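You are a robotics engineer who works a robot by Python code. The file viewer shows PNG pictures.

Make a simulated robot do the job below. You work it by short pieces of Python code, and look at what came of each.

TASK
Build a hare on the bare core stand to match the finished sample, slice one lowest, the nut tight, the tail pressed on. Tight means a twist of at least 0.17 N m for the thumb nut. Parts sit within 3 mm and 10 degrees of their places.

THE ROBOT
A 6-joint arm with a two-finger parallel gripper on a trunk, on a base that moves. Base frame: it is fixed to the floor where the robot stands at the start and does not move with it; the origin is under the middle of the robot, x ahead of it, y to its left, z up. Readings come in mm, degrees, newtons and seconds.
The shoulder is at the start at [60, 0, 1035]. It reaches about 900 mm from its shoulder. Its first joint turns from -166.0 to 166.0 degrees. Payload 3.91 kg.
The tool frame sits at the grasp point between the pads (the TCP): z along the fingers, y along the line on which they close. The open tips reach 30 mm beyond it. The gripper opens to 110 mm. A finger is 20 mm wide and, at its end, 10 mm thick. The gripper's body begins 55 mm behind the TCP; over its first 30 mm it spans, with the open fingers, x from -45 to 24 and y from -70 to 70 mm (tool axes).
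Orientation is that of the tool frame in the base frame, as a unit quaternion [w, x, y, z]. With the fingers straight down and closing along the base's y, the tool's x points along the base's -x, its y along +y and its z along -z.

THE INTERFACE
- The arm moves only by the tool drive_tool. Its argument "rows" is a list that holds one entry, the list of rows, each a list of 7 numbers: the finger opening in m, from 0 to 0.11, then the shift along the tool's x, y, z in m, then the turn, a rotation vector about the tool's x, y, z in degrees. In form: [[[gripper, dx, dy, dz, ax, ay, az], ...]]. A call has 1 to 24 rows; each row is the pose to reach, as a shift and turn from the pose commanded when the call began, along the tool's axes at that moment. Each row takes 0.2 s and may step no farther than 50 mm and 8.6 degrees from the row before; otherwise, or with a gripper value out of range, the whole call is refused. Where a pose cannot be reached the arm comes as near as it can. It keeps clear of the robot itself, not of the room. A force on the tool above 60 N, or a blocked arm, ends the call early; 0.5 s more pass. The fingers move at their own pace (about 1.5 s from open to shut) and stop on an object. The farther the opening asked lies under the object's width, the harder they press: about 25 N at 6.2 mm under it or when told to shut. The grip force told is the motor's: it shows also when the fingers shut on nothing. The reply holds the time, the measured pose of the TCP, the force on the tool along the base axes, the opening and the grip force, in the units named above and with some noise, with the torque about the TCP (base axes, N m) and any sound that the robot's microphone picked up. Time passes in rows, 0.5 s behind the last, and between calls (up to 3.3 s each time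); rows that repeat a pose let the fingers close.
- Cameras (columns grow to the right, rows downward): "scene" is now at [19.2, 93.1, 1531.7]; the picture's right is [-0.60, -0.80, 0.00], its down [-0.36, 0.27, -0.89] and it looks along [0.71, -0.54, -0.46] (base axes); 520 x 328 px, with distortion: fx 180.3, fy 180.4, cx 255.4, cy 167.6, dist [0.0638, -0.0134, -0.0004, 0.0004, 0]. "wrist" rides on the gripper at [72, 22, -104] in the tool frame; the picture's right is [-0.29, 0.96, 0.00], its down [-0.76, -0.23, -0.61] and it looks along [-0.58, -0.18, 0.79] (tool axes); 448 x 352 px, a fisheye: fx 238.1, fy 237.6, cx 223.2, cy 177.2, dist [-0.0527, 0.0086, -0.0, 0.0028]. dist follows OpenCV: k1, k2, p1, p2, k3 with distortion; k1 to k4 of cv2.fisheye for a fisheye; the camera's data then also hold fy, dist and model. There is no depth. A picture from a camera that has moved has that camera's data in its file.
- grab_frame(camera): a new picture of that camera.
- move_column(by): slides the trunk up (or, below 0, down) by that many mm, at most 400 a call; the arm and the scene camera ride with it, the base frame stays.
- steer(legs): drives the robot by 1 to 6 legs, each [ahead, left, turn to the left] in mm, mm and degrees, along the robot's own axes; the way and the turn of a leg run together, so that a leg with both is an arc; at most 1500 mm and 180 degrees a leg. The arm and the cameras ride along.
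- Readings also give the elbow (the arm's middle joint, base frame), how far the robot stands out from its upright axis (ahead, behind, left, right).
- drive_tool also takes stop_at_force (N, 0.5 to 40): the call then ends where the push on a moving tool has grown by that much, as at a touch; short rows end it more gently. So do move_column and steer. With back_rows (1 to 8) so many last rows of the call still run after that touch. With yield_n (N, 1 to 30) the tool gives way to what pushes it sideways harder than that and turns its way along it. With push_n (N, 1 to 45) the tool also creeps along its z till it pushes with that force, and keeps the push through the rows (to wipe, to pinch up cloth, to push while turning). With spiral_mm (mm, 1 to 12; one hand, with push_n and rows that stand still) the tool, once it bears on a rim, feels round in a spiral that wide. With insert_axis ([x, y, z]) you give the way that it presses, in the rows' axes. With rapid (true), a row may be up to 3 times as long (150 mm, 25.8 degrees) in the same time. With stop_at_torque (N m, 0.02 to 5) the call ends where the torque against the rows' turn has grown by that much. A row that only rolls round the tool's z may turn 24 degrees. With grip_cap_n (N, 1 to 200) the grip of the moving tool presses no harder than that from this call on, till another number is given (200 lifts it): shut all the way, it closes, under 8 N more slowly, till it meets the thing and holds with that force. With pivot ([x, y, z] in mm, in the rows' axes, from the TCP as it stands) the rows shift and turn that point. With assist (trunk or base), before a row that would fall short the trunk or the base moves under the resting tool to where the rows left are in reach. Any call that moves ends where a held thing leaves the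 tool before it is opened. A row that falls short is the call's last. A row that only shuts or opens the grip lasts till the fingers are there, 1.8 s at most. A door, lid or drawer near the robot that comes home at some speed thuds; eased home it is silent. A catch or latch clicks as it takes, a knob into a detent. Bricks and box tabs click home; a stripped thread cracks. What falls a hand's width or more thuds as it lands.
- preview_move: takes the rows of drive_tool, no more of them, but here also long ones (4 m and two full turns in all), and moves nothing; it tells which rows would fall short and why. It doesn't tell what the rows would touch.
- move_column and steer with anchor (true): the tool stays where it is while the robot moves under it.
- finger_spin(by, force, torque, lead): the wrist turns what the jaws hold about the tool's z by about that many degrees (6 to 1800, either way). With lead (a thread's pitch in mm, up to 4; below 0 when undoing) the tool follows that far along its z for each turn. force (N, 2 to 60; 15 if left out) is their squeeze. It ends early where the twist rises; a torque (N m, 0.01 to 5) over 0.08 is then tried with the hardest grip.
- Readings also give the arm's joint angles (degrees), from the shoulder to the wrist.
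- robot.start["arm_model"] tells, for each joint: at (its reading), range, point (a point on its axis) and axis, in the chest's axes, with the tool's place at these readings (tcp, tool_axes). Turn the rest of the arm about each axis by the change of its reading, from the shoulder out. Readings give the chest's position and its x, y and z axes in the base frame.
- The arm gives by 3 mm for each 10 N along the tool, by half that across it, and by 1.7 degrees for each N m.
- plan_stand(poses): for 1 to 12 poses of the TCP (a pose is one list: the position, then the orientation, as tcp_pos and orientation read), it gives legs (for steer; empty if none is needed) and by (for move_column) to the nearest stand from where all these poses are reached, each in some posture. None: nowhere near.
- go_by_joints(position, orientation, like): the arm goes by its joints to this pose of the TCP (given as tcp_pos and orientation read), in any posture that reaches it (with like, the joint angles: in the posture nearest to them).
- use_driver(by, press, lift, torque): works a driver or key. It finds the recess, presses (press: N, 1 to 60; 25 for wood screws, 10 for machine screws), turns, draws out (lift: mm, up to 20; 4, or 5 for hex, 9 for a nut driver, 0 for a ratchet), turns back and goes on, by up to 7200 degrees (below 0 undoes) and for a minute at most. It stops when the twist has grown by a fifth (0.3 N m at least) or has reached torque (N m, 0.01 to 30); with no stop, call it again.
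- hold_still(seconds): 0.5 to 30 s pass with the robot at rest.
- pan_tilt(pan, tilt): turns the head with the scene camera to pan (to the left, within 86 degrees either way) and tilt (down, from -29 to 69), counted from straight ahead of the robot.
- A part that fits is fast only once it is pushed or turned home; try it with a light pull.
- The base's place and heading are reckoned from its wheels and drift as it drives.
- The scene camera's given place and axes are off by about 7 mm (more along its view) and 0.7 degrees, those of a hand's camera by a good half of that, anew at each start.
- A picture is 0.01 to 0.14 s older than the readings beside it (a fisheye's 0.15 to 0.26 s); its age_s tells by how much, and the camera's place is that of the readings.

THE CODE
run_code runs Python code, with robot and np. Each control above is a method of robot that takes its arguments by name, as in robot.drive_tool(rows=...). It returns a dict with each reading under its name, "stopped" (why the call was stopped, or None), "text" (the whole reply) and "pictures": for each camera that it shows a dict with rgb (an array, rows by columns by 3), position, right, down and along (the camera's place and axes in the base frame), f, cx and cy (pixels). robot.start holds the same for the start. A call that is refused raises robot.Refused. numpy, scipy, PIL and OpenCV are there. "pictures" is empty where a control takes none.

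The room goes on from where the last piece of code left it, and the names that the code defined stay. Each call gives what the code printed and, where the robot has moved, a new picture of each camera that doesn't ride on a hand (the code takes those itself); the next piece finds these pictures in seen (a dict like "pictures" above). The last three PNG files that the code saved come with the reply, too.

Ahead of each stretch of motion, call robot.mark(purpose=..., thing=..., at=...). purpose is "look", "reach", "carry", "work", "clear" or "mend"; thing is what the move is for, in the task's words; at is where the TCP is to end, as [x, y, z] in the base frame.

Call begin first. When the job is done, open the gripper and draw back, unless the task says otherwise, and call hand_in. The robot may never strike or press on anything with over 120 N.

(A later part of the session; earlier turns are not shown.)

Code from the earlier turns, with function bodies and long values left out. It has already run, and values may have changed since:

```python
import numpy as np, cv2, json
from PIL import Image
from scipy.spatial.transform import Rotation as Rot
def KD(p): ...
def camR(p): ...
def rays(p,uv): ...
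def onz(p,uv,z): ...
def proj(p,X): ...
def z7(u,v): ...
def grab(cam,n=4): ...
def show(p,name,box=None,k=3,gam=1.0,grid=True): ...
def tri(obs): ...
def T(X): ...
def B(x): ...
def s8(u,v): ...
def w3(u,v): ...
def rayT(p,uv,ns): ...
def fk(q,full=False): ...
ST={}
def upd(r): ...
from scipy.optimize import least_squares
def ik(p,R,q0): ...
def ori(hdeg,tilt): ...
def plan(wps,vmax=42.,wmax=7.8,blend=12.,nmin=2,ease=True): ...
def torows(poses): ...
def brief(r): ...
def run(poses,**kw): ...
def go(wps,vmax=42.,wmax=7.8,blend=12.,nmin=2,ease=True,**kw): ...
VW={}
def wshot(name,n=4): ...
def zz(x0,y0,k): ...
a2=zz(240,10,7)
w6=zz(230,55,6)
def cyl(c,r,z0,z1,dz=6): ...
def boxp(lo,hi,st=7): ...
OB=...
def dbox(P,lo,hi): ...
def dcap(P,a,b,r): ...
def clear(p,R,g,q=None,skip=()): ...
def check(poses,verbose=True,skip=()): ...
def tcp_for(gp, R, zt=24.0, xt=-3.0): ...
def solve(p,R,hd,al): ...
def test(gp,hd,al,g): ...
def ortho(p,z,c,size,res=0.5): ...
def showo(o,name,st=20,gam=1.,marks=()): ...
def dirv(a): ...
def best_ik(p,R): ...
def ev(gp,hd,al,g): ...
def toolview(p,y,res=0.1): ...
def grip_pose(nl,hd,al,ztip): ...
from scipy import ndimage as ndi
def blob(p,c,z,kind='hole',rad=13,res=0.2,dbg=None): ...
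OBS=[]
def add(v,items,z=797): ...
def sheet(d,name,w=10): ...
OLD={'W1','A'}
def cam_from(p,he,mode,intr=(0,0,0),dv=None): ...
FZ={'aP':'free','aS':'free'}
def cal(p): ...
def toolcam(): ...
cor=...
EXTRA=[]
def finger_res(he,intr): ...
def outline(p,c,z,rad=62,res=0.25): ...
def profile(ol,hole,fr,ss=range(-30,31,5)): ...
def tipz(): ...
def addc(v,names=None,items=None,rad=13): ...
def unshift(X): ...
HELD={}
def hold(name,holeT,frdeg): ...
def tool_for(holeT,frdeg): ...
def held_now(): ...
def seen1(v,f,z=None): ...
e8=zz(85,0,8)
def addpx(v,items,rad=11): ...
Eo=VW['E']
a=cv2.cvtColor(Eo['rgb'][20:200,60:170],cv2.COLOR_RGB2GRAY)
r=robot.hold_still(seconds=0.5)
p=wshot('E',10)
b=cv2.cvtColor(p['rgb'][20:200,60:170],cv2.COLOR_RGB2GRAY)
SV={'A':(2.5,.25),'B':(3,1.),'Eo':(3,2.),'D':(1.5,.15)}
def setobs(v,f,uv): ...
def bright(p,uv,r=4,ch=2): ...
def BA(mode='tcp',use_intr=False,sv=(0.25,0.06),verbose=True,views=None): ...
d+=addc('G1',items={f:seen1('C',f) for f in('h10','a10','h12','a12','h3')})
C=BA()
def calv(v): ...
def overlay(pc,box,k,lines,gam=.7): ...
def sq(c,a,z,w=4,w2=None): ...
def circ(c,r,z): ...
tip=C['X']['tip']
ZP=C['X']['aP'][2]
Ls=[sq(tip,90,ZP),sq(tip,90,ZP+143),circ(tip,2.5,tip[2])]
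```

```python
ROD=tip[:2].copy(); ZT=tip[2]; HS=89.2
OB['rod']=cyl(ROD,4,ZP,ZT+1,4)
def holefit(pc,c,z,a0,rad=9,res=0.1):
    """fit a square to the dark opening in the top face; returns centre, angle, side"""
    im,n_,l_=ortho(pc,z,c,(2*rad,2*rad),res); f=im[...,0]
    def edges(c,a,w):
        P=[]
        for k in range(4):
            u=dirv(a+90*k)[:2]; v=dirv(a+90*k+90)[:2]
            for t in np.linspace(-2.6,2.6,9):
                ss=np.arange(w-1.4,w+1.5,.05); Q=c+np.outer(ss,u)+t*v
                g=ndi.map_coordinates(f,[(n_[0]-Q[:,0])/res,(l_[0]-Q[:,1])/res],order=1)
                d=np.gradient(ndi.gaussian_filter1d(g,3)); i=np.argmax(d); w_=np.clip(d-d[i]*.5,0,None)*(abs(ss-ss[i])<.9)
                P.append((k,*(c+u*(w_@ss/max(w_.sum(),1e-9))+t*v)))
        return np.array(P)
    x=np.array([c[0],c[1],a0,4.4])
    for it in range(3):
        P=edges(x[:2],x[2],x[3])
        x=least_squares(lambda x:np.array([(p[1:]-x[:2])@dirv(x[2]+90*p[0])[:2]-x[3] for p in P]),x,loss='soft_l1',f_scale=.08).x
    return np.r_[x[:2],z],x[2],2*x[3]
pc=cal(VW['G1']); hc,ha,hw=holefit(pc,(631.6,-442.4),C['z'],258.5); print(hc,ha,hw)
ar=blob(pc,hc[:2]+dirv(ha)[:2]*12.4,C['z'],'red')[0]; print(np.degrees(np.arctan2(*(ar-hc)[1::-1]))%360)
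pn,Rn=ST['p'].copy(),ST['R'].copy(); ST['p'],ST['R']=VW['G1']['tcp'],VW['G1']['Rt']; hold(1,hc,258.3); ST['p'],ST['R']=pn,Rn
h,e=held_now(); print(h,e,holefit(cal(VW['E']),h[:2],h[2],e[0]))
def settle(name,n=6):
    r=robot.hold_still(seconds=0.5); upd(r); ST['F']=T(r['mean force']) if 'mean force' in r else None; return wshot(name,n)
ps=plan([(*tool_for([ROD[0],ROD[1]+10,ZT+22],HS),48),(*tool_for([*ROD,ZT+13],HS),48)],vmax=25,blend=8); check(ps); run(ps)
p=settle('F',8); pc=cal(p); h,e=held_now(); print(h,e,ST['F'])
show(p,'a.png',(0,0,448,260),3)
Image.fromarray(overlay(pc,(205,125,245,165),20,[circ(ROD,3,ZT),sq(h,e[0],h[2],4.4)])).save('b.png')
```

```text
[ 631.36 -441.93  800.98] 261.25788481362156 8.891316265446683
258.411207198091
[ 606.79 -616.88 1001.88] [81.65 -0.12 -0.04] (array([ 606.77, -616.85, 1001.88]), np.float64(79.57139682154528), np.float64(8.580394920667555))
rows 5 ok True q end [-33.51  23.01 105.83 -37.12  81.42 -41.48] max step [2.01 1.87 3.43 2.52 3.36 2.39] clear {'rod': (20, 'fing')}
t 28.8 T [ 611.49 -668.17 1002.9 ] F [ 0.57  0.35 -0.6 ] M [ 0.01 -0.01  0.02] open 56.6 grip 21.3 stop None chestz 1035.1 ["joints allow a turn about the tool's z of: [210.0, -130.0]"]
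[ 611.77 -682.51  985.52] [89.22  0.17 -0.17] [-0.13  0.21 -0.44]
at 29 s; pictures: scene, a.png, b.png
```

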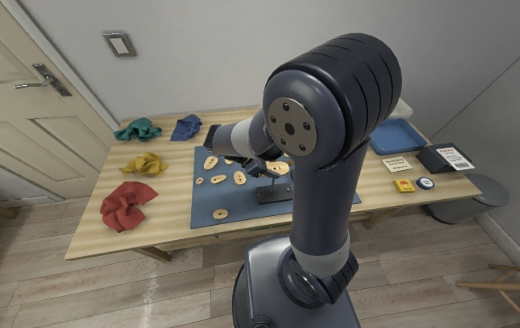

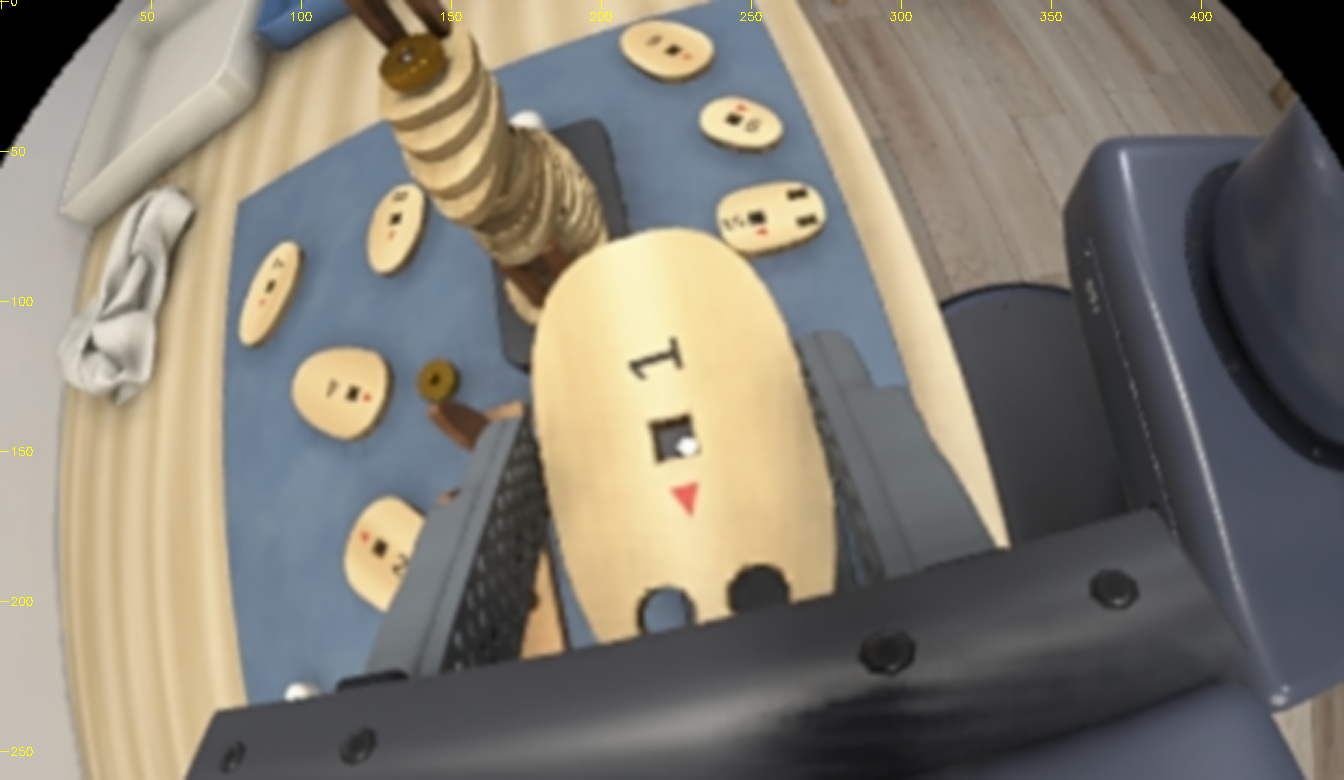

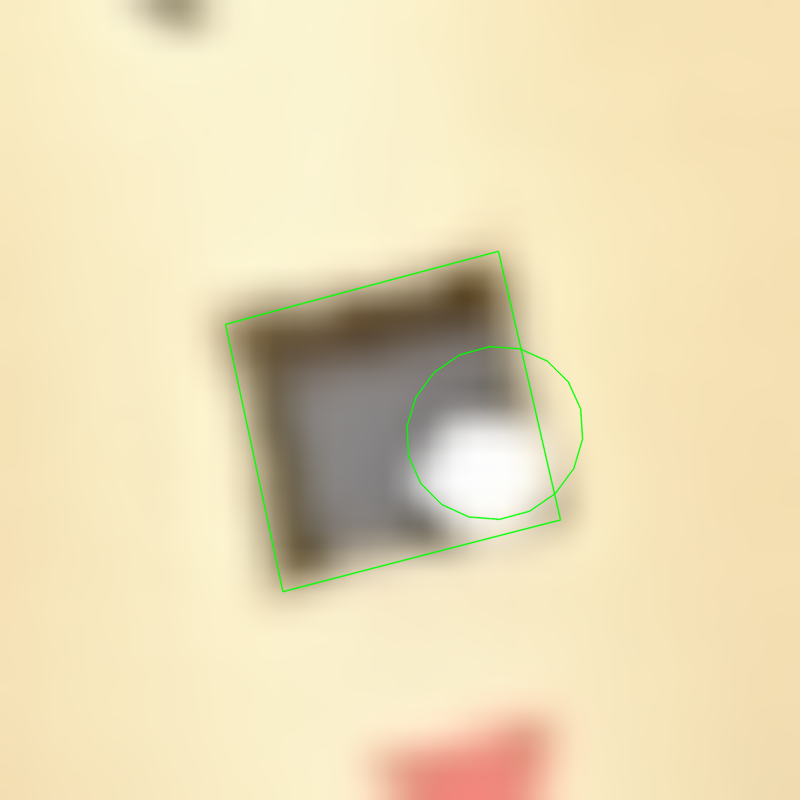

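```python
sheet(addc('F',['h6','a6','h9','h15','a15','h4','a4','h8','a8','h7','a7','h2','a2'],rad=11),'a.png')
p=VW['F']; print(p['Rt'].T@(p['position']-p['tcp']))
SV['F']=(1.5,.3)
setobs('F','tip',zz(205,125,20)(487,480))
C=BA(); print(toolcam()['position'],{k:(C['X'][k],C['sd'][k]) for k in('tip','aP','h1','h2')})
C2=BA('cam')
```

```text
[  74.55   22.23 -102.87]
tcp cost 30.4 he [ 0.11  4.4   5.2  -0.07 -0.05  0.29] sd [0.64 0.74 2.5  0.13 0.09 0.2 ] intr [0. 0. 0.] base [-0.12 -1.25  0.03] plane 800.9792745799149 [0.28 1.06] 2.6711644329975686
   A 27 rms 0.09 [-1.18 -0.62 -1.61] [-0.17 -0.2  -0.07]
   B 13 rms 0.08 [ 0.45  0.85 -0.12] [-0.21 -0.08 -0.15]
   C 8 rms 0.06 [ 0.03 -0.03  0.1 ] [ 0.   -0.01 -0.05]
   D 7 rms 0.06 [ 0.31 -0.32 -0.22] [ 0.03 -0.03  0.01]
   E 14 rms 0.10 [ 0.04 -0.01  0.05] [-0.02  0.01 -0.03]
   Eo 15 rms 0.07 [ 1.09  4.06 -0.03] [ 0.02 -0.05 -1.91]
   F 14 rms 0.08 [-0.49 -1.61 -1.21] [-0.04 -0.05 -0.11]
   G1 5 rms 0.08 [-0.08  0.04 -0.13] [-0.01  0.02  0.12]
   W1 6 rms 0.14 [0.01 0.02 0.02] [ 0.01 -0.01 -0.  ]
[  67.6    20.19 -103.55] {'tip': (array([ 610.39, -684.99,  972.08]), array([0.69, 0.76, 2.57])), 'aP': (array([ 611.24, -628.83,  809.35]), array([0.64, 0.57, 2.85])), 'h1': (array([ 632.07, -442.35,  801.23]), array([0.44, 0.63, 2.68])), 'h2': (array([ 808.03, -726.47,  800.99]), array([1.1 , 0.95, 2.67]))}
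cam cost 35.7 he [ 0.27  3.57  4.79 -0.22  0.01  0.2 ] sd [0.64 0.73 2.51 0.12 0.09 0.2 ] intr [0. 0. 0.] base [0.28 0.54 0.12] plane 799.9252255164249 [0.69 0.96] 2.677867623002265
   A 27 rms 0.09 [-2.23 -1.98 -0.06] [ 0.1  -0.07 -0.07]
   B 13 rms 0.08 [0.86 0.71 0.37] [-0.14  0.04 -0.16]
   C 8 rms 0.07 [ 0.2  -0.39 -0.41] [-0.09  0.01  0.05]
   D 7 rms 0.06 [0.64 0.69 1.49] [ 0.   -0.04  0.05]
   E 14 rms 0.10 [ 0.   -0.04  0.02] [-0.02  0.01 -0.07]
   Eo 15 rms 0.07 [0.21 2.75 0.61] [ 0.    0.02 -1.93]
   F 14 rms 0.07 [-1.01 -0.13 -0.02] [-0.15 -0.03 -0.03]
   G1 5 rms 0.05 [-0.19  0.4   0.22] [0.08 0.01 0.02]
   W1 6 rms 0.13 [0.02 0.01 0.05] [ 0.01 -0.01  0.  ]
at 29 s; pictures: a.png
```

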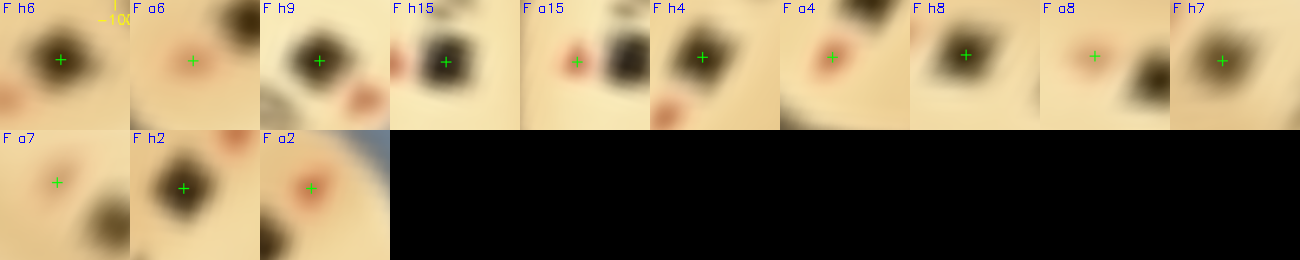

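```python
def relmove(ds,g,rot=None,**kw):
    """ds: list of shifts (table axes, mm) from the present commanded pose; rot: list of rotvecs (deg, table axes) about the held hole"""
    ps=[]
    for i,d in enumerate(ds):
        p=ST['p']+B(d); R=ST['R']
        if rot is not None:
            Q=Rot.from_rotvec(B(rot[i]),degrees=True).as_matrix(); c=ST['p']+ST['R']@HELD['p']; p=c+Q@(ST['p']-c)+B(d); R=Q@R
        ps.append((p,R,g[i] if isinstance(g,(list,tuple)) else g))
    return run(ps,**kw)
r=relmove([(-1,-.7,-.5),(-1,-.7,-2),(-1,-.7,-3.5),(-1,-.7,-5.5),(-1,-.7,-9),(-1,-.7,-12.3)],48,stop_at_force=3)
p=settle('F2',8); pc=cal(p); h,e=held_now(); print(h,e,ST['F'])
Image.fromarray(overlay(pc,(205,125,245,165),20,[circ(h,3,h[2]),sq(h,e[0],h[2],4.4)])).save('b.png')
```

```text
t 31.0 T [ 611.31 -669.23  991.4 ] F [ 0.12  0.39 -0.3 ] M [ 0.02  0.03 -0.02] open 56.6 grip 21.0 stop None chestz 1035.1 ["joints allow a turn about the tool's z of: [210.0, -130.0]"]
[ 611.3  -683.8   973.84] [89.13  0.24 -0.26] [-0.12 -0.15 -0.47]
at 31 s; pictures: scene, b.png
```

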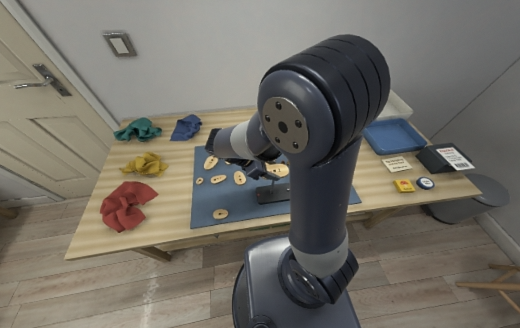

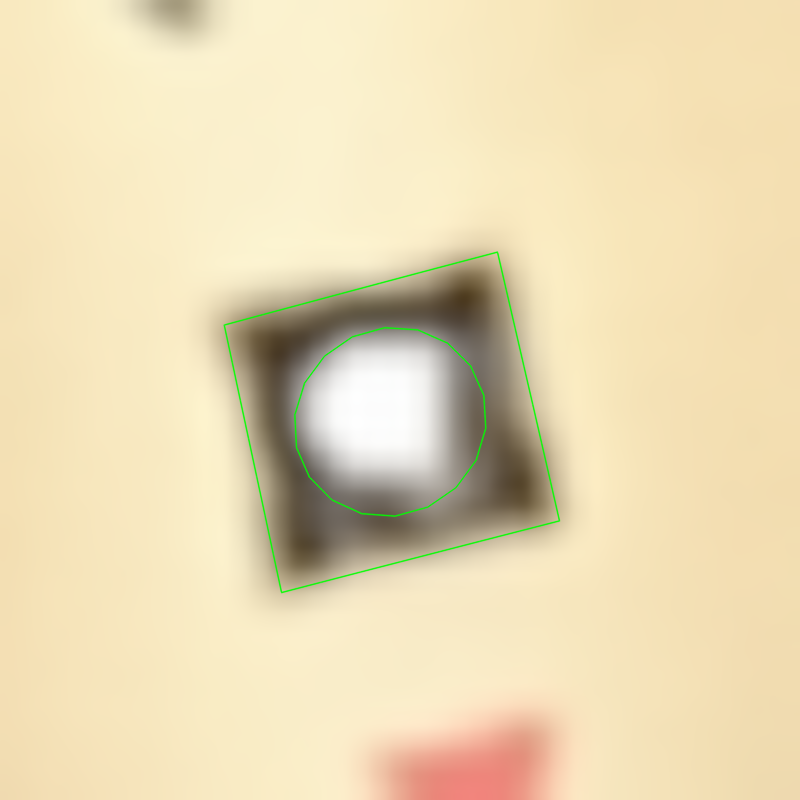

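```python
def tipoff(p,dz=0.,r=4):
    pc=cal(p); h,e=held_now(); uv=bright(p,proj(pc,B(h-[0,0,dz]))[0],r); X=T(onz(pc,[uv],h[2]-dz)[0]); return (X-h)[:2],uv
off,uv=tipoff(VW['F2']); print(off,uv)
r=relmove([(*off,-z) for z in (2,5,7,8.5,10,11.5,13,15,18,22)],48,stop_at_force=3)
p=settle('F3',6); pc=cal(p); h,e=held_now(); print(h,e,ST['F'])
Image.fromarray(overlay(pc,(195,110,255,170),14,[circ(h,3,ZT),sq(h,e[0],h[2],4.4)])).save('b.png')
```

```text
[ 0.28 -0.48] [223.38 144.96]
t 33.8 T [ 610.93 -670.05  968.7 ] F [-0.26  0.16 -0.4 ] M [ 0.   -0.04 -0.04] open 56.6 grip 21.2 stop None chestz 1035.1 ["joints allow a turn about the tool's z of: [210.0, -130.0]"]
[ 611.1  -684.66  951.29] [89.1   0.18 -0.05] [ 0.16 -0.18 -0.12]
at 34 s; pictures: scene, b.png
```

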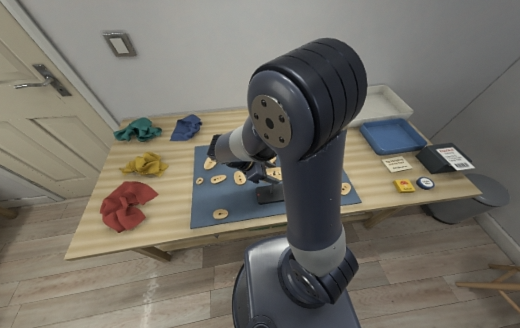

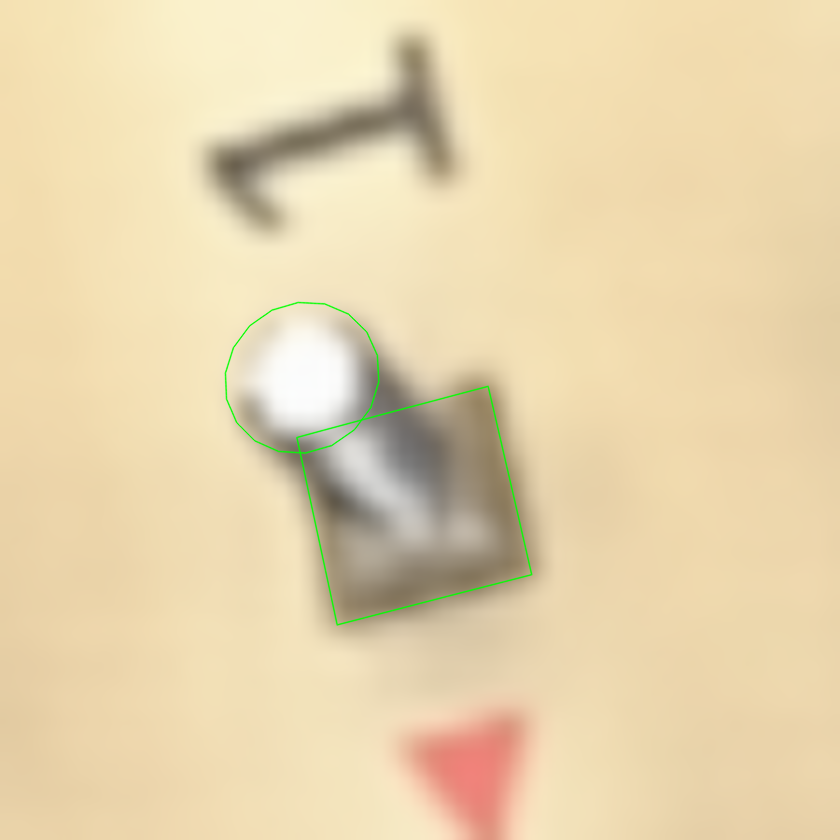

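```python
h,e=held_now(); D=h[2]-(ZP+10)
print(clear(ST['p']-[0,0,D],ST['R'],57,None))
zs=list(np.linspace(0,D-4,9)[1:])+[D-2.5,D-1.5,D-.5,D+.5,D+1.5,D+2.5]
r=relmove([(0,0,-z) for z in zs],48,stop_at_force=6)
p=settle('F4',6); pc=cal(p); h,e=held_now(); print(h,e,ST['F'],tipz())
show(p,'a.png',(0,0,448,260),3)
```

```text
{'rod': (22, 'cam'), 'sample': (111, 'fing'), 'rack': (37, 'body'), 'table': (43, 'body'), 'trays': (266, 'wrist'), 'wall': (523, 'body')}
t 40.8 T [ 611.92 -670.54  835.9 ] F [-1.11  0.1   1.9 ] M [-0.06 -0.02  0.  ] open 56.4 grip 20.7 stop None chestz 1035.2 ["joints allow a turn about the tool's z of: [190.0, -150.0]"]
[ 612.14 -685.18  818.21] [89.11  0.01 -0.13] [-0.75 -0.22  3.81] 807.4931504107752
at 41 s; pictures: scene, a.png
```

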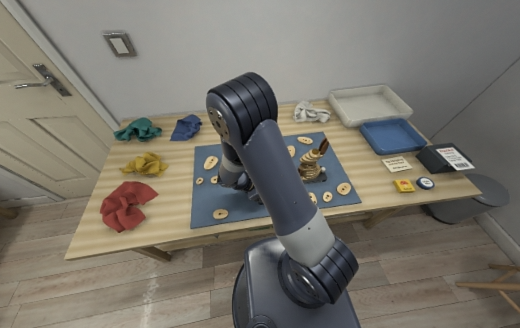

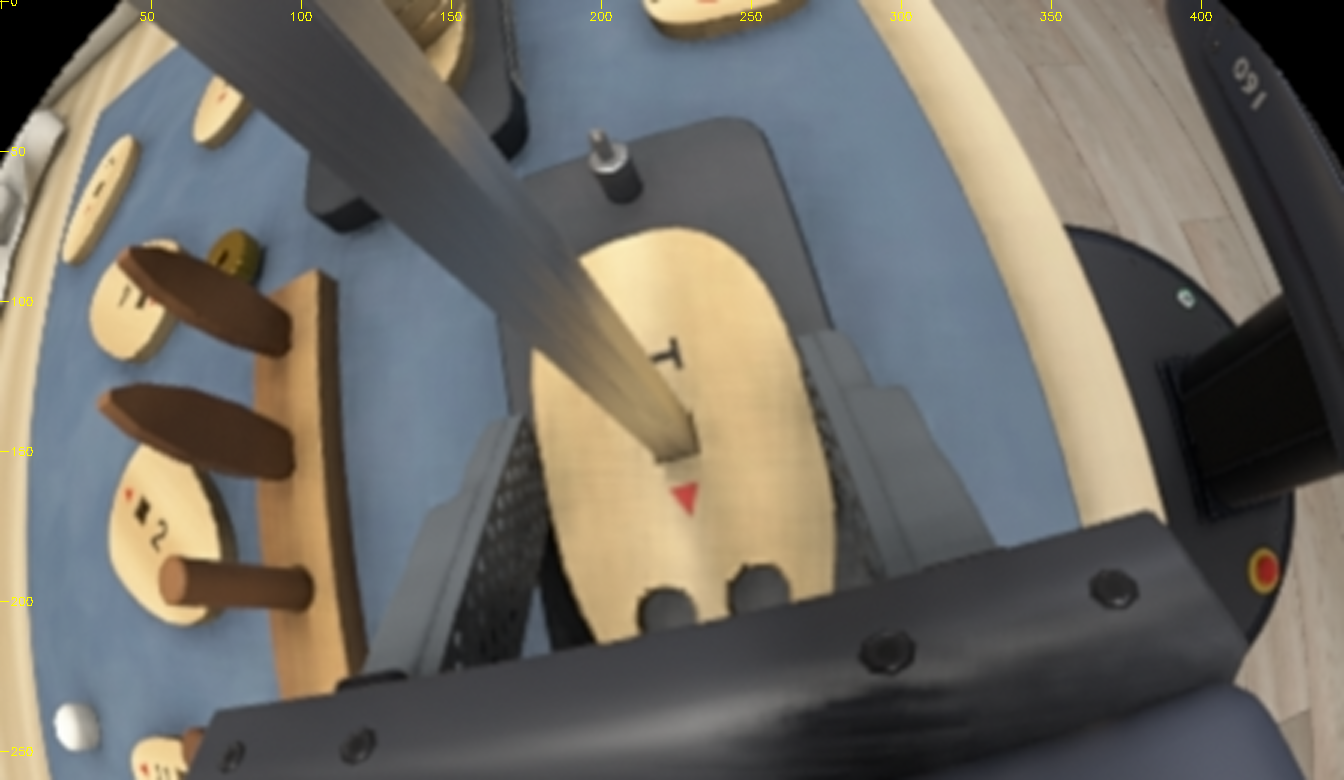

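```python
FZ['leg1']=FZ['leg2']='free'
sheet(addc('F4',['h2','a2','h7','a7'],rad=12),'c.png')
show(VW['F4'],'a.png',(15,70,135,260),6,.7)
X1,e1=tri([(calv('A'),a2(731,727)),(calv('W1'),w6(1235,624))]); print(T(X1),e1)
X2,e2=tri([(cal(VW['F4']),w3(174,581)),(calv('W1'),w6(1165,646))]); print(T(X2),e2)
pc=cal(VW['F4']); L2=T(X2)
Image.fromarray(overlay(pc,(40,170,130,225),12,[circ(L2,5,L2[2]),circ(L2,5,802),circ(L2,5,806)])).save('b.png')
print('rack',T(tri([(calv('A'),w3(785,332)),(cal(VW['F4']),w3(318,269))])[0]))
pcB=calv('B'); print([blob(pcB,C['X'][k][:2],C['z'])[2] for k in('l1','l2')],C['X']['l1'],C['X']['l2'],C['X']['h1'])
```

```text
[ 725.41 -639.71  852.16] [0.3, 0.3]
[ 725.16 -679.04  851.5 ] [0.6, 0.6]
rack [ 708.97 -778.11  803.68]
[np.float32(118.01233), np.float32(108.54882)] [ 634.32 -478.45  801.19] [ 615.6  -474.82  801.19] [ 632.07 -442.35  801.23]
at 41 s; pictures: c.png, a.png, b.png
```

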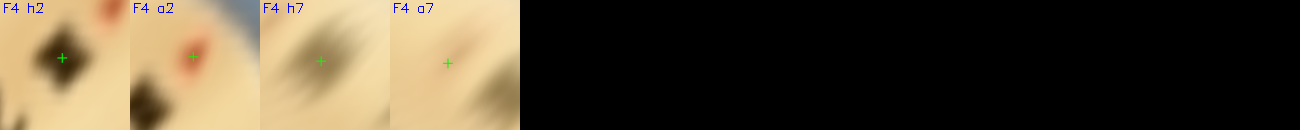

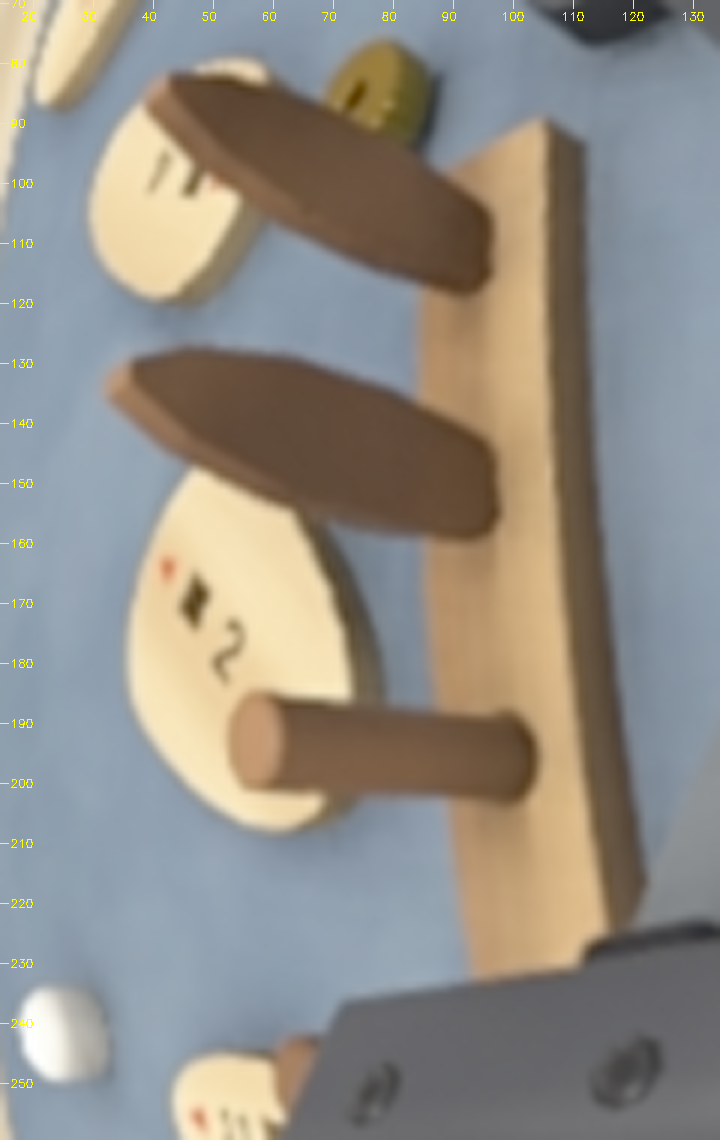

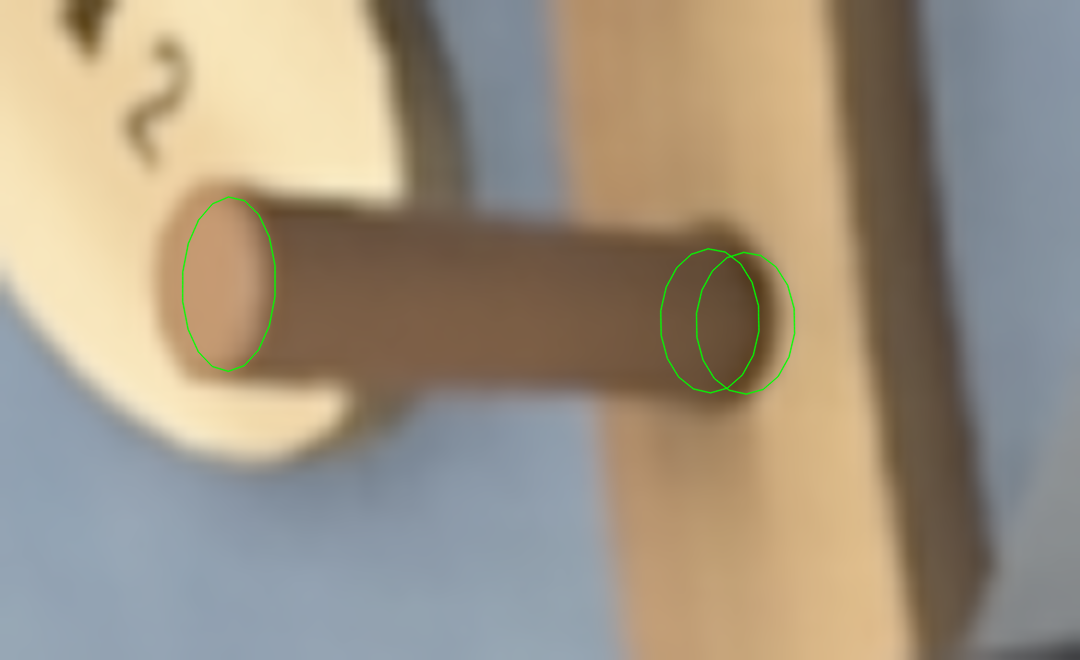

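```python
OB['rack']=np.r_[boxp((708,-779,790),(741,-619,805)),boxp((721,-772,805),(729,-706,880))]
OB['leg1']=cyl((725.4,-639.7),5.5,805,852,4); OB['leg2']=cyl((725.2,-679),5.5,805,852,4)
OB['sample']=np.r_[boxp((639,-927,809),(709,-808,869)),boxp((649,-895,869),(699,-820,909)),boxp((650,-900,909),(697,-806,960)),cyl((673,-860),13,958,976),boxp((657,-905,955),(689,-872,1035)),boxp((662,-945,809),(683,-923,848))]
LH=[np.r_[ROD,0]+dirv(HS)*35.1+dirv(HS+90)*s_*9.55 for s_ in(1,-1)]; print(LH)
def pose_at(pt,hd,al,xt=0,zt=21): R=ori(hd,al); return B(pt)-R@np.array([xt,0,zt]),R
def evp(p,R,g,skip=()):
    q=best_ik(p,R); return 'noIK' if q is None else (q.round(),{k:v for k,v in clear(p,R,g,q,skip).items() if v[0]<35})
for hd,al in((185,25),(200,25),(200,30),(215,25)):
    print(hd,al,'pick',evp(*pose_at([725.4,-639.7,843],hd,al),26),evp(*pose_at([725.2,-679,843],hd,al),26))
    OB['legA']=cyl(LH[0],5.5,819,868,4)
    print('   near',evp(*pose_at(LH[0]+[0,0,859],hd,al),20,('legA',)),'far',evp(*pose_at(LH[1]+[0,0,859],hd,al),20)); del OB['legA']
```

```text
[array([ 601.34, -649.87,    0.  ]), array([ 620.44, -650.14,    0.  ])]
185 25 pick (array([-11.,  53.,  75.,   2.,  77.,   3.]), {'rack': (26, 'fing'), 'leg1': (8, 'fing'), 'leg2': (10, 'fing')}) (array([-7., 52., 76., -0., 76., -0.]), {'rack': (-1, 'fing'), 'leg1': (10, 'fing'), 'leg2': (8, 'fing')})
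   near (array([-12.,  38., 102.,   3.,  65.,   4.]), {'rod': (1, 'body')}) far (array([-12.,  40.,  98.,   2.,  67.,   4.]), {'rod': (9, 'fing'), 'legA': (5, 'fing')})
200 25 pick (array([-14.,  53.,  75.,  -3.,  77.,  -7.]), {'rack': (26, 'fing'), 'leg1': (8, 'fing'), 'leg2': (9, 'fing')}) (array([ -9.,  52.,  77.,  -5.,  76., -10.]), {'rack': (2, 'fing'), 'leg1': (7, 'fing'), 'leg2': (8, 'fing')})
   near (array([-16.,  38., 102.,  -3.,  65.,  -4.]), {'rod': (4, 'fing')}) far (array([-15.,  40.,  98.,  -3.,  67.,  -5.]), {'rod': (9, 'fing'), 'rack': (31, 'body'), 'legA': (2, 'fing')})
200 30 pick (array([-14.,  56.,  71.,  -4.,  83.,  -6.]), {'rack': (25, 'fing'), 'leg1': (8, 'fing'), 'leg2': (9, 'fing')}) (array([-10.,  55.,  73.,  -6.,  82., -10.]), {'rack': (1, 'fing'), 'leg1': (7, 'fing'), 'leg2': (8, 'fing')})
   near (array([-16.,  41.,  98.,  -3.,  71.,  -4.]), {'rod': (6, 'fing'), 'rack': (33, 'body')}) far (array([-15.,  43.,  94.,  -3.,  72.,  -4.]), {'rod': (8, 'fing'), 'rack': (25, 'body'), 'legA': (2, 'fing')})
215 25 pick (array([-16.,  52.,  77.,  -9.,  75., -16.]), {'rack': (26, 'fing'), 'leg1': (8, 'fing'), 'leg2': (7, 'fing')}) (array([-12.,  51.,  79., -11.,  73., -20.]), {'rack': (1, 'fing'), 'leg1': (6, 'fing'), 'leg2': (8, 'fing')})
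   near (array([-19.,  38., 103.,  -8.,  64., -12.]), {'rod': (10, 'fing')}) far (array([-19.,  39.,  99.,  -8.,  66., -13.]), {'rod': (13, 'fing'), 'legA': (-1, 'fing')})
at 41 s; pictures: none, as the robot has not moved
```

```python
robot.mark(purpose='clear',thing='slice one',at=(ST['p']+B([0,40,45])).tolist())
p0,R0=ST['p'].copy(),ST['R'].copy()
ph,Rh=pose_at([725.4,-639.7,843+35],215,25)
rel=[(p0+[0,0,1.5],R0,64),(p0+[0,0,2.5],R0,70)]
ps=rel+plan([(p0+B([0,22,30]),R0,70),(p0+B([25,62,75]),ori(255,38),60),(ph+B([-20,8,14]),ori(222,27),34),(ph,Rh,28)],vmax=36,blend=12)
check(ps)
if min(v[0] for k,v in ST['mn'].items() if k!='table')>8:
    robot.mark(purpose='reach',thing='the first leg peg',at=pose_at([725.4,-639.7,843],215,25)[0].tolist())
    run(ps); p=settle('H',6); show(p,'a.png',(0,0,448,260),3)
    L1=np.array([725.4,-639.7,852.])
    Image.fromarray(overlay(cal(p),(190,90,290,200),9,[circ(L1,5.5,852),circ(L1,5.5,805)])).save('b.png')
```

```text
rows 13 ok True q end [-16.29  48.58  76.04  -8.57  79.08 -17.01] max step [3.07 3.12 4.78 6.13 4.51 2.78] clear {'rod': (21, 'cam'), 'rack': (38, 'fing'), 'table': (43, 'body'), 'leg1': (17, 'fing'), 'leg2': (23, 'fing')}
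t 45.4 T [ 731.89 -633.22  896.3 ] F [-0.01  0.36 -0.1 ] M [-0.01  0.01  0.  ] open 27.5 grip 0.0 stop None chestz 1035.1 ["joints allow a turn about the tool's z of: [190.0, -150.0]"]
at 46 s; pictures: scene, a.png, b.png
```

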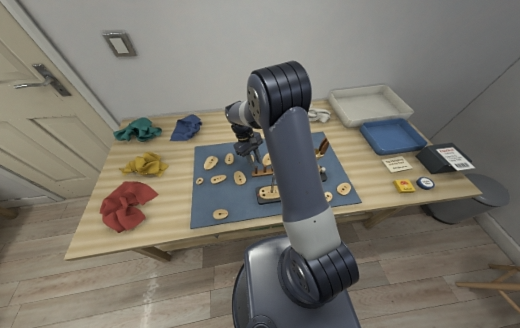

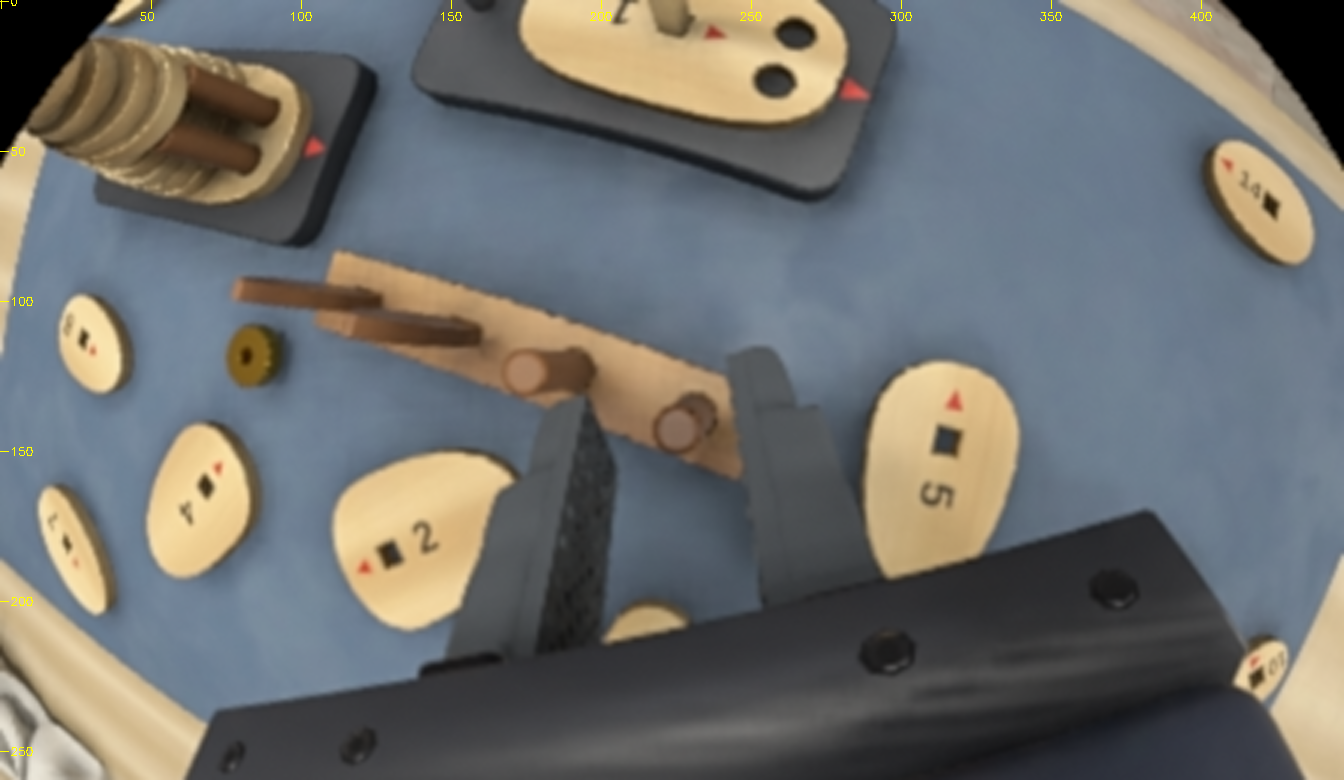

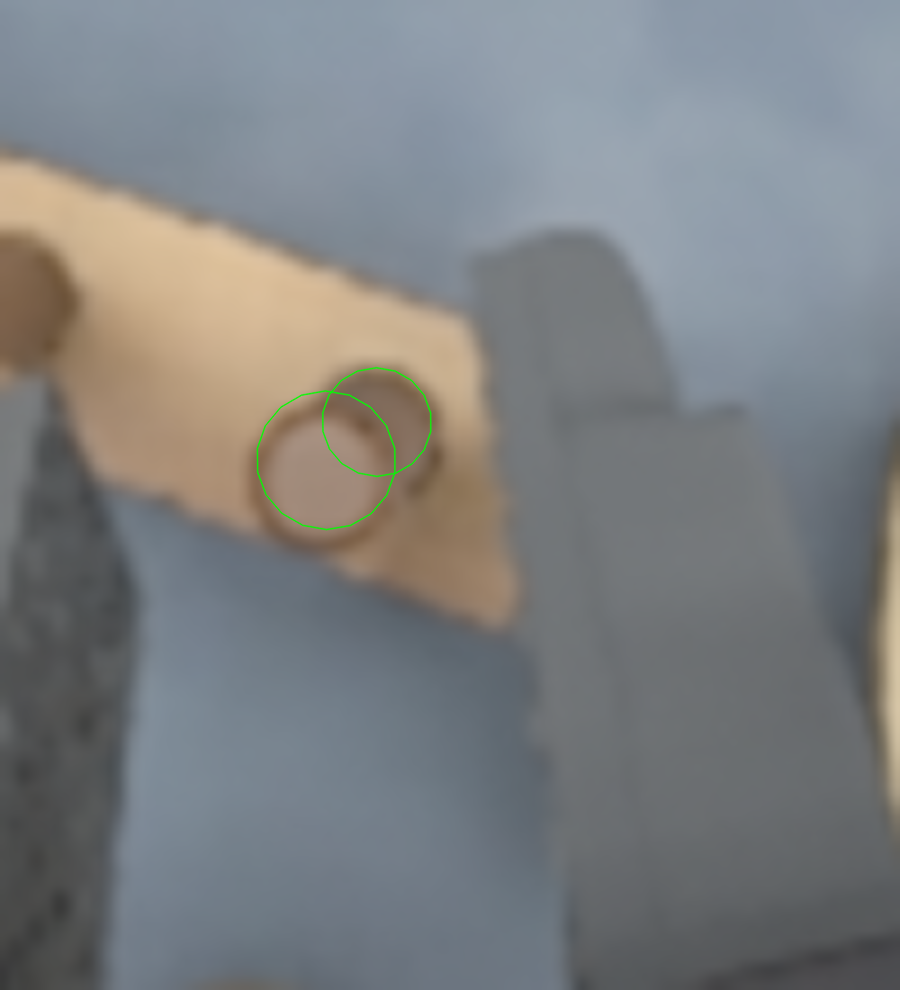

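```python
sheet(addc('H',['h2','a2','h4','a4','h8','h5','a5','h14','a14','aP','aS','h10'],rad=11),'a.png')
SV.pop('F',None); SVD=(0.8,0.08)
setobs('A','leg1',a2(731,727)); setobs('H','leg1',zz(190,90,9)(322,478)); setobs('H','leg2',w3(525,372)); setobs('F4','leg2',zz(40,170,12)(215,281))
C=BA(sv=SVD); print(toolcam()['position'],{k:(C['X'][k],C['sd'][k]) for k in('tip','aP','leg1','leg2')})
pc=calv('H'); 
for k in (0,1): print(blob(pc,LH[k][:2],C['X']['aP'][2]+10,rad=11))
L1=T(onz(cal(VW['H']),[zz(190,90,9)(322,478)],C['X']['leg1'][2])[0]); print(L1)
```

```text
tcp cost 37.5 he [ 0.42  4.    5.63 -0.13 -0.08  0.16] sd [0.49 0.49 2.28 0.09 0.07 0.17] intr [0. 0. 0.] base [-0.54 -0.57  0.02] plane 800.1343495882088 [-0.39  1.71] 2.5637848619389914
   A 28 rms 0.10 [-0.86 -0.61 -1.17] [-0.05 -0.17 -0.03]
   B 13 rms 0.08 [0.16 0.99 0.11] [-0.15 -0.18 -0.16]
   C 8 rms 0.05 [-0.08  0.02  0.26] [ 0.    0.01 -0.06]
   D 7 rms 0.06 [ 0.19 -0.28 -0.17] [ 0.02 -0.02  0.01]
   E 14 rms 0.11 [0.55 0.44 0.52] [-0.01  0.03 -0.02]
   Eo 15 rms 0.07 [1.71 4.5  0.55] [ 0.04 -0.01 -1.9 ]
   F 14 rms 0.08 [ 0.26 -1.3  -0.66] [-0.02 -0.01 -0.09]
   F4 5 rms 0.07 [-0.41  0.16 -0.28] [-0.04  0.    0.  ]
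   G1 5 rms 0.06 [-0.18  0.04 -0.19] [-0.01  0.01  0.14]
   H 14 rms 0.07 [-0.34  0.18  0.01] [-0.02 -0.05  0.06]
   W1 6 rms 0.13 [0.17 0.15 0.45] [ 0.02 -0.02 -0.01]
[  67.56   20.5  -102.96] {'tip': (array([ 610.96, -685.02,  971.66]), array([0.64, 0.63, 2.36])), 'aP': (array([ 611.67, -628.64,  808.63]), array([0.56, 0.46, 2.63])), 'leg1': (array([ 726.56, -639.28,  850.96]), array([0.63, 0.51, 2.56])), 'leg2': (array([ 725.85, -679.34,  850.81]), array([0.71, 0.56, 2.49]))}
(array([ 602.84, -649.84,  818.63]), array([264.78,  10.7 ]), np.float32(113.83602))
(array([ 621.79, -650.47,  818.63]), array([257.73,  26.52]), np.float32(114.6563))
[ 726.78 -639.46  850.96]
at 46 s; pictures: a.png
```

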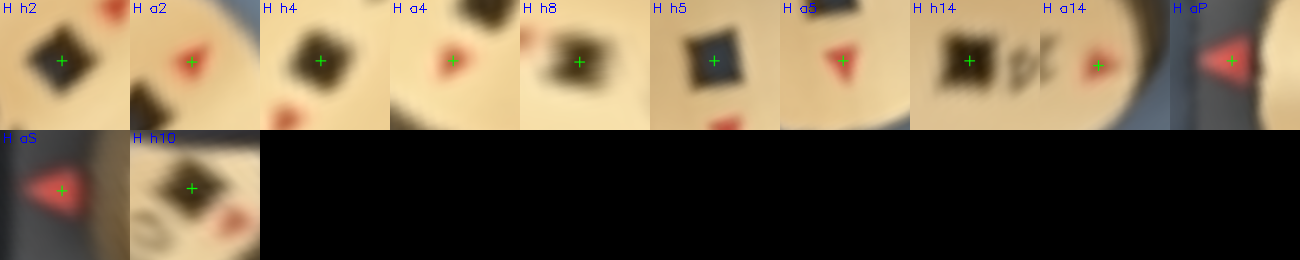

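```python
pg,Rg=pose_at([L1[0],L1[1],L1[2]-9.5],215,25)
ps=plan([(pg,Rg,24)],vmax=14); ps+=[(pg,Rg,3),(pg,Rg,3)]
r=run(ps); p=settle('I',6)
pc=cal(p); Image.fromarray(overlay(pc,(180,90,280,200),9,[circ(L1,5.5,L1[2]),circ(L1,5.5,804)])).save('b.png'); print(ST['F'])
```

```text
t 48.1 T [ 734.23 -634.19  861.3 ] F [ 1.01  0.32 -1.1 ] M [0. 0. 0.] open 10.6 grip 20.5 stop None chestz 1035.1 ['mean force: [-0.08, -0.39, -0.1]', "joints allow a turn about the tool's z of: [180.0, -150.0]"]
[ 0.26 -0.59 -0.05]
at 49 s; pictures: scene, b.png
```

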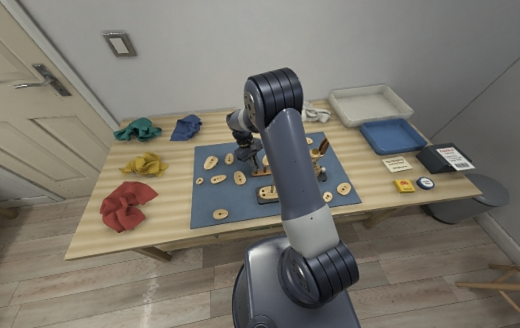

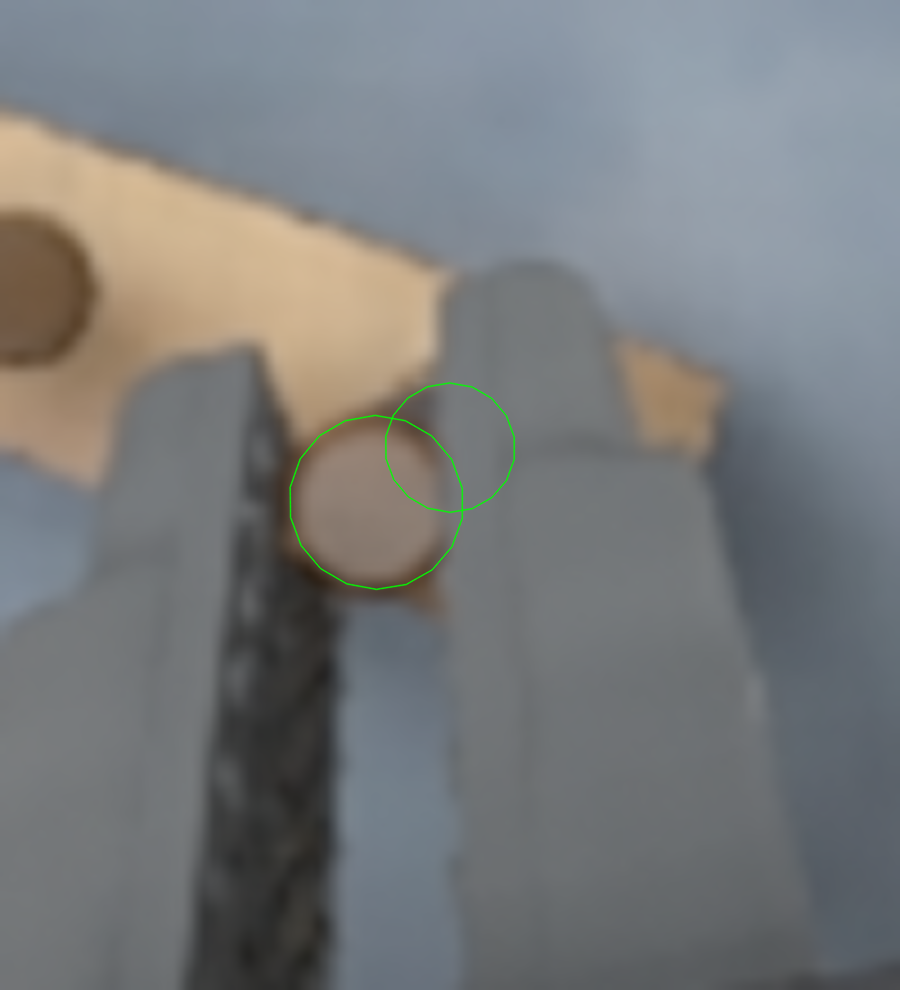

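```python
Lc=T(onz(cal(VW['I']),[zz(180,90,9)(372,507)],L1[2])[0]); print(Lc)
hold('leg',Lc,90.); del OB['leg1']
robot.mark(purpose='carry',thing='the first leg peg into slice one',at=tool_for([602.6,-649.8,867],90)[0].tolist())
wps=[(*tool_for(Lc+[0,0,26],90),3),(*tool_for([680,-640,897],90),3),(*tool_for([602.6,-649.8,893],90),3),(*tool_for([602.6,-649.8,884],90),3)]
ps=[(*tool_for(Lc+[0,0,6],90),3),(*tool_for(Lc+[0,0,17],90),3)]+plan(wps,vmax=32,blend=6)[1:]
print([T(x[0]+x[1]@HELD['p']).round().tolist() for x in ps])
check(ps); run(ps); p=settle('J',6); pc=cal(p); h,e=held_now(); print(h,e,ST['F'])
Image.fromarray(overlay(pc,(150,60,300,210),7,[circ(h,5.5,h[2]),circ(h,5.5,h[2]-58),circ(LH[0],6,818.6),circ(LH[1],6,818.6)])).save('b.png')
```

```text
[ 727.14 -639.55  850.96]
[[727.0, -640.0, 857.0], [727.0, -640.0, 868.0], [717.0, -640.0, 881.0], [694.0, -640.0, 891.0], [669.0, -641.0, 896.0], [644.0, -645.0, 895.0], [619.0, -648.0, 894.0], [604.0, -650.0, 890.0], [603.0, -650.0, 884.0]]
rows 9 ok True q end [-19.57  35.56 102.08  -7.89  66.66 -12.54] max step [0.69 3.69 5.33 0.25 2.6  0.84] clear {'rod': (15, 'fing'), 'rack': (31, 'fing'), 'leg2': (17, 'fing')}
t 50.7 T [ 610.46 -644.78  892.9 ] F [-1.06  0.18  0.2 ] M [-0.01 -0.01  0.01] open 10.6 grip 20.5 stop None chestz 1035.1 ["joints allow a turn about the tool's z of: [180.0, -160.0]"]
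[ 603.59 -650.16  882.96] [90.  0. -0.] [0.24 0.49 0.03]
at 51 s; pictures: scene, b.png
```

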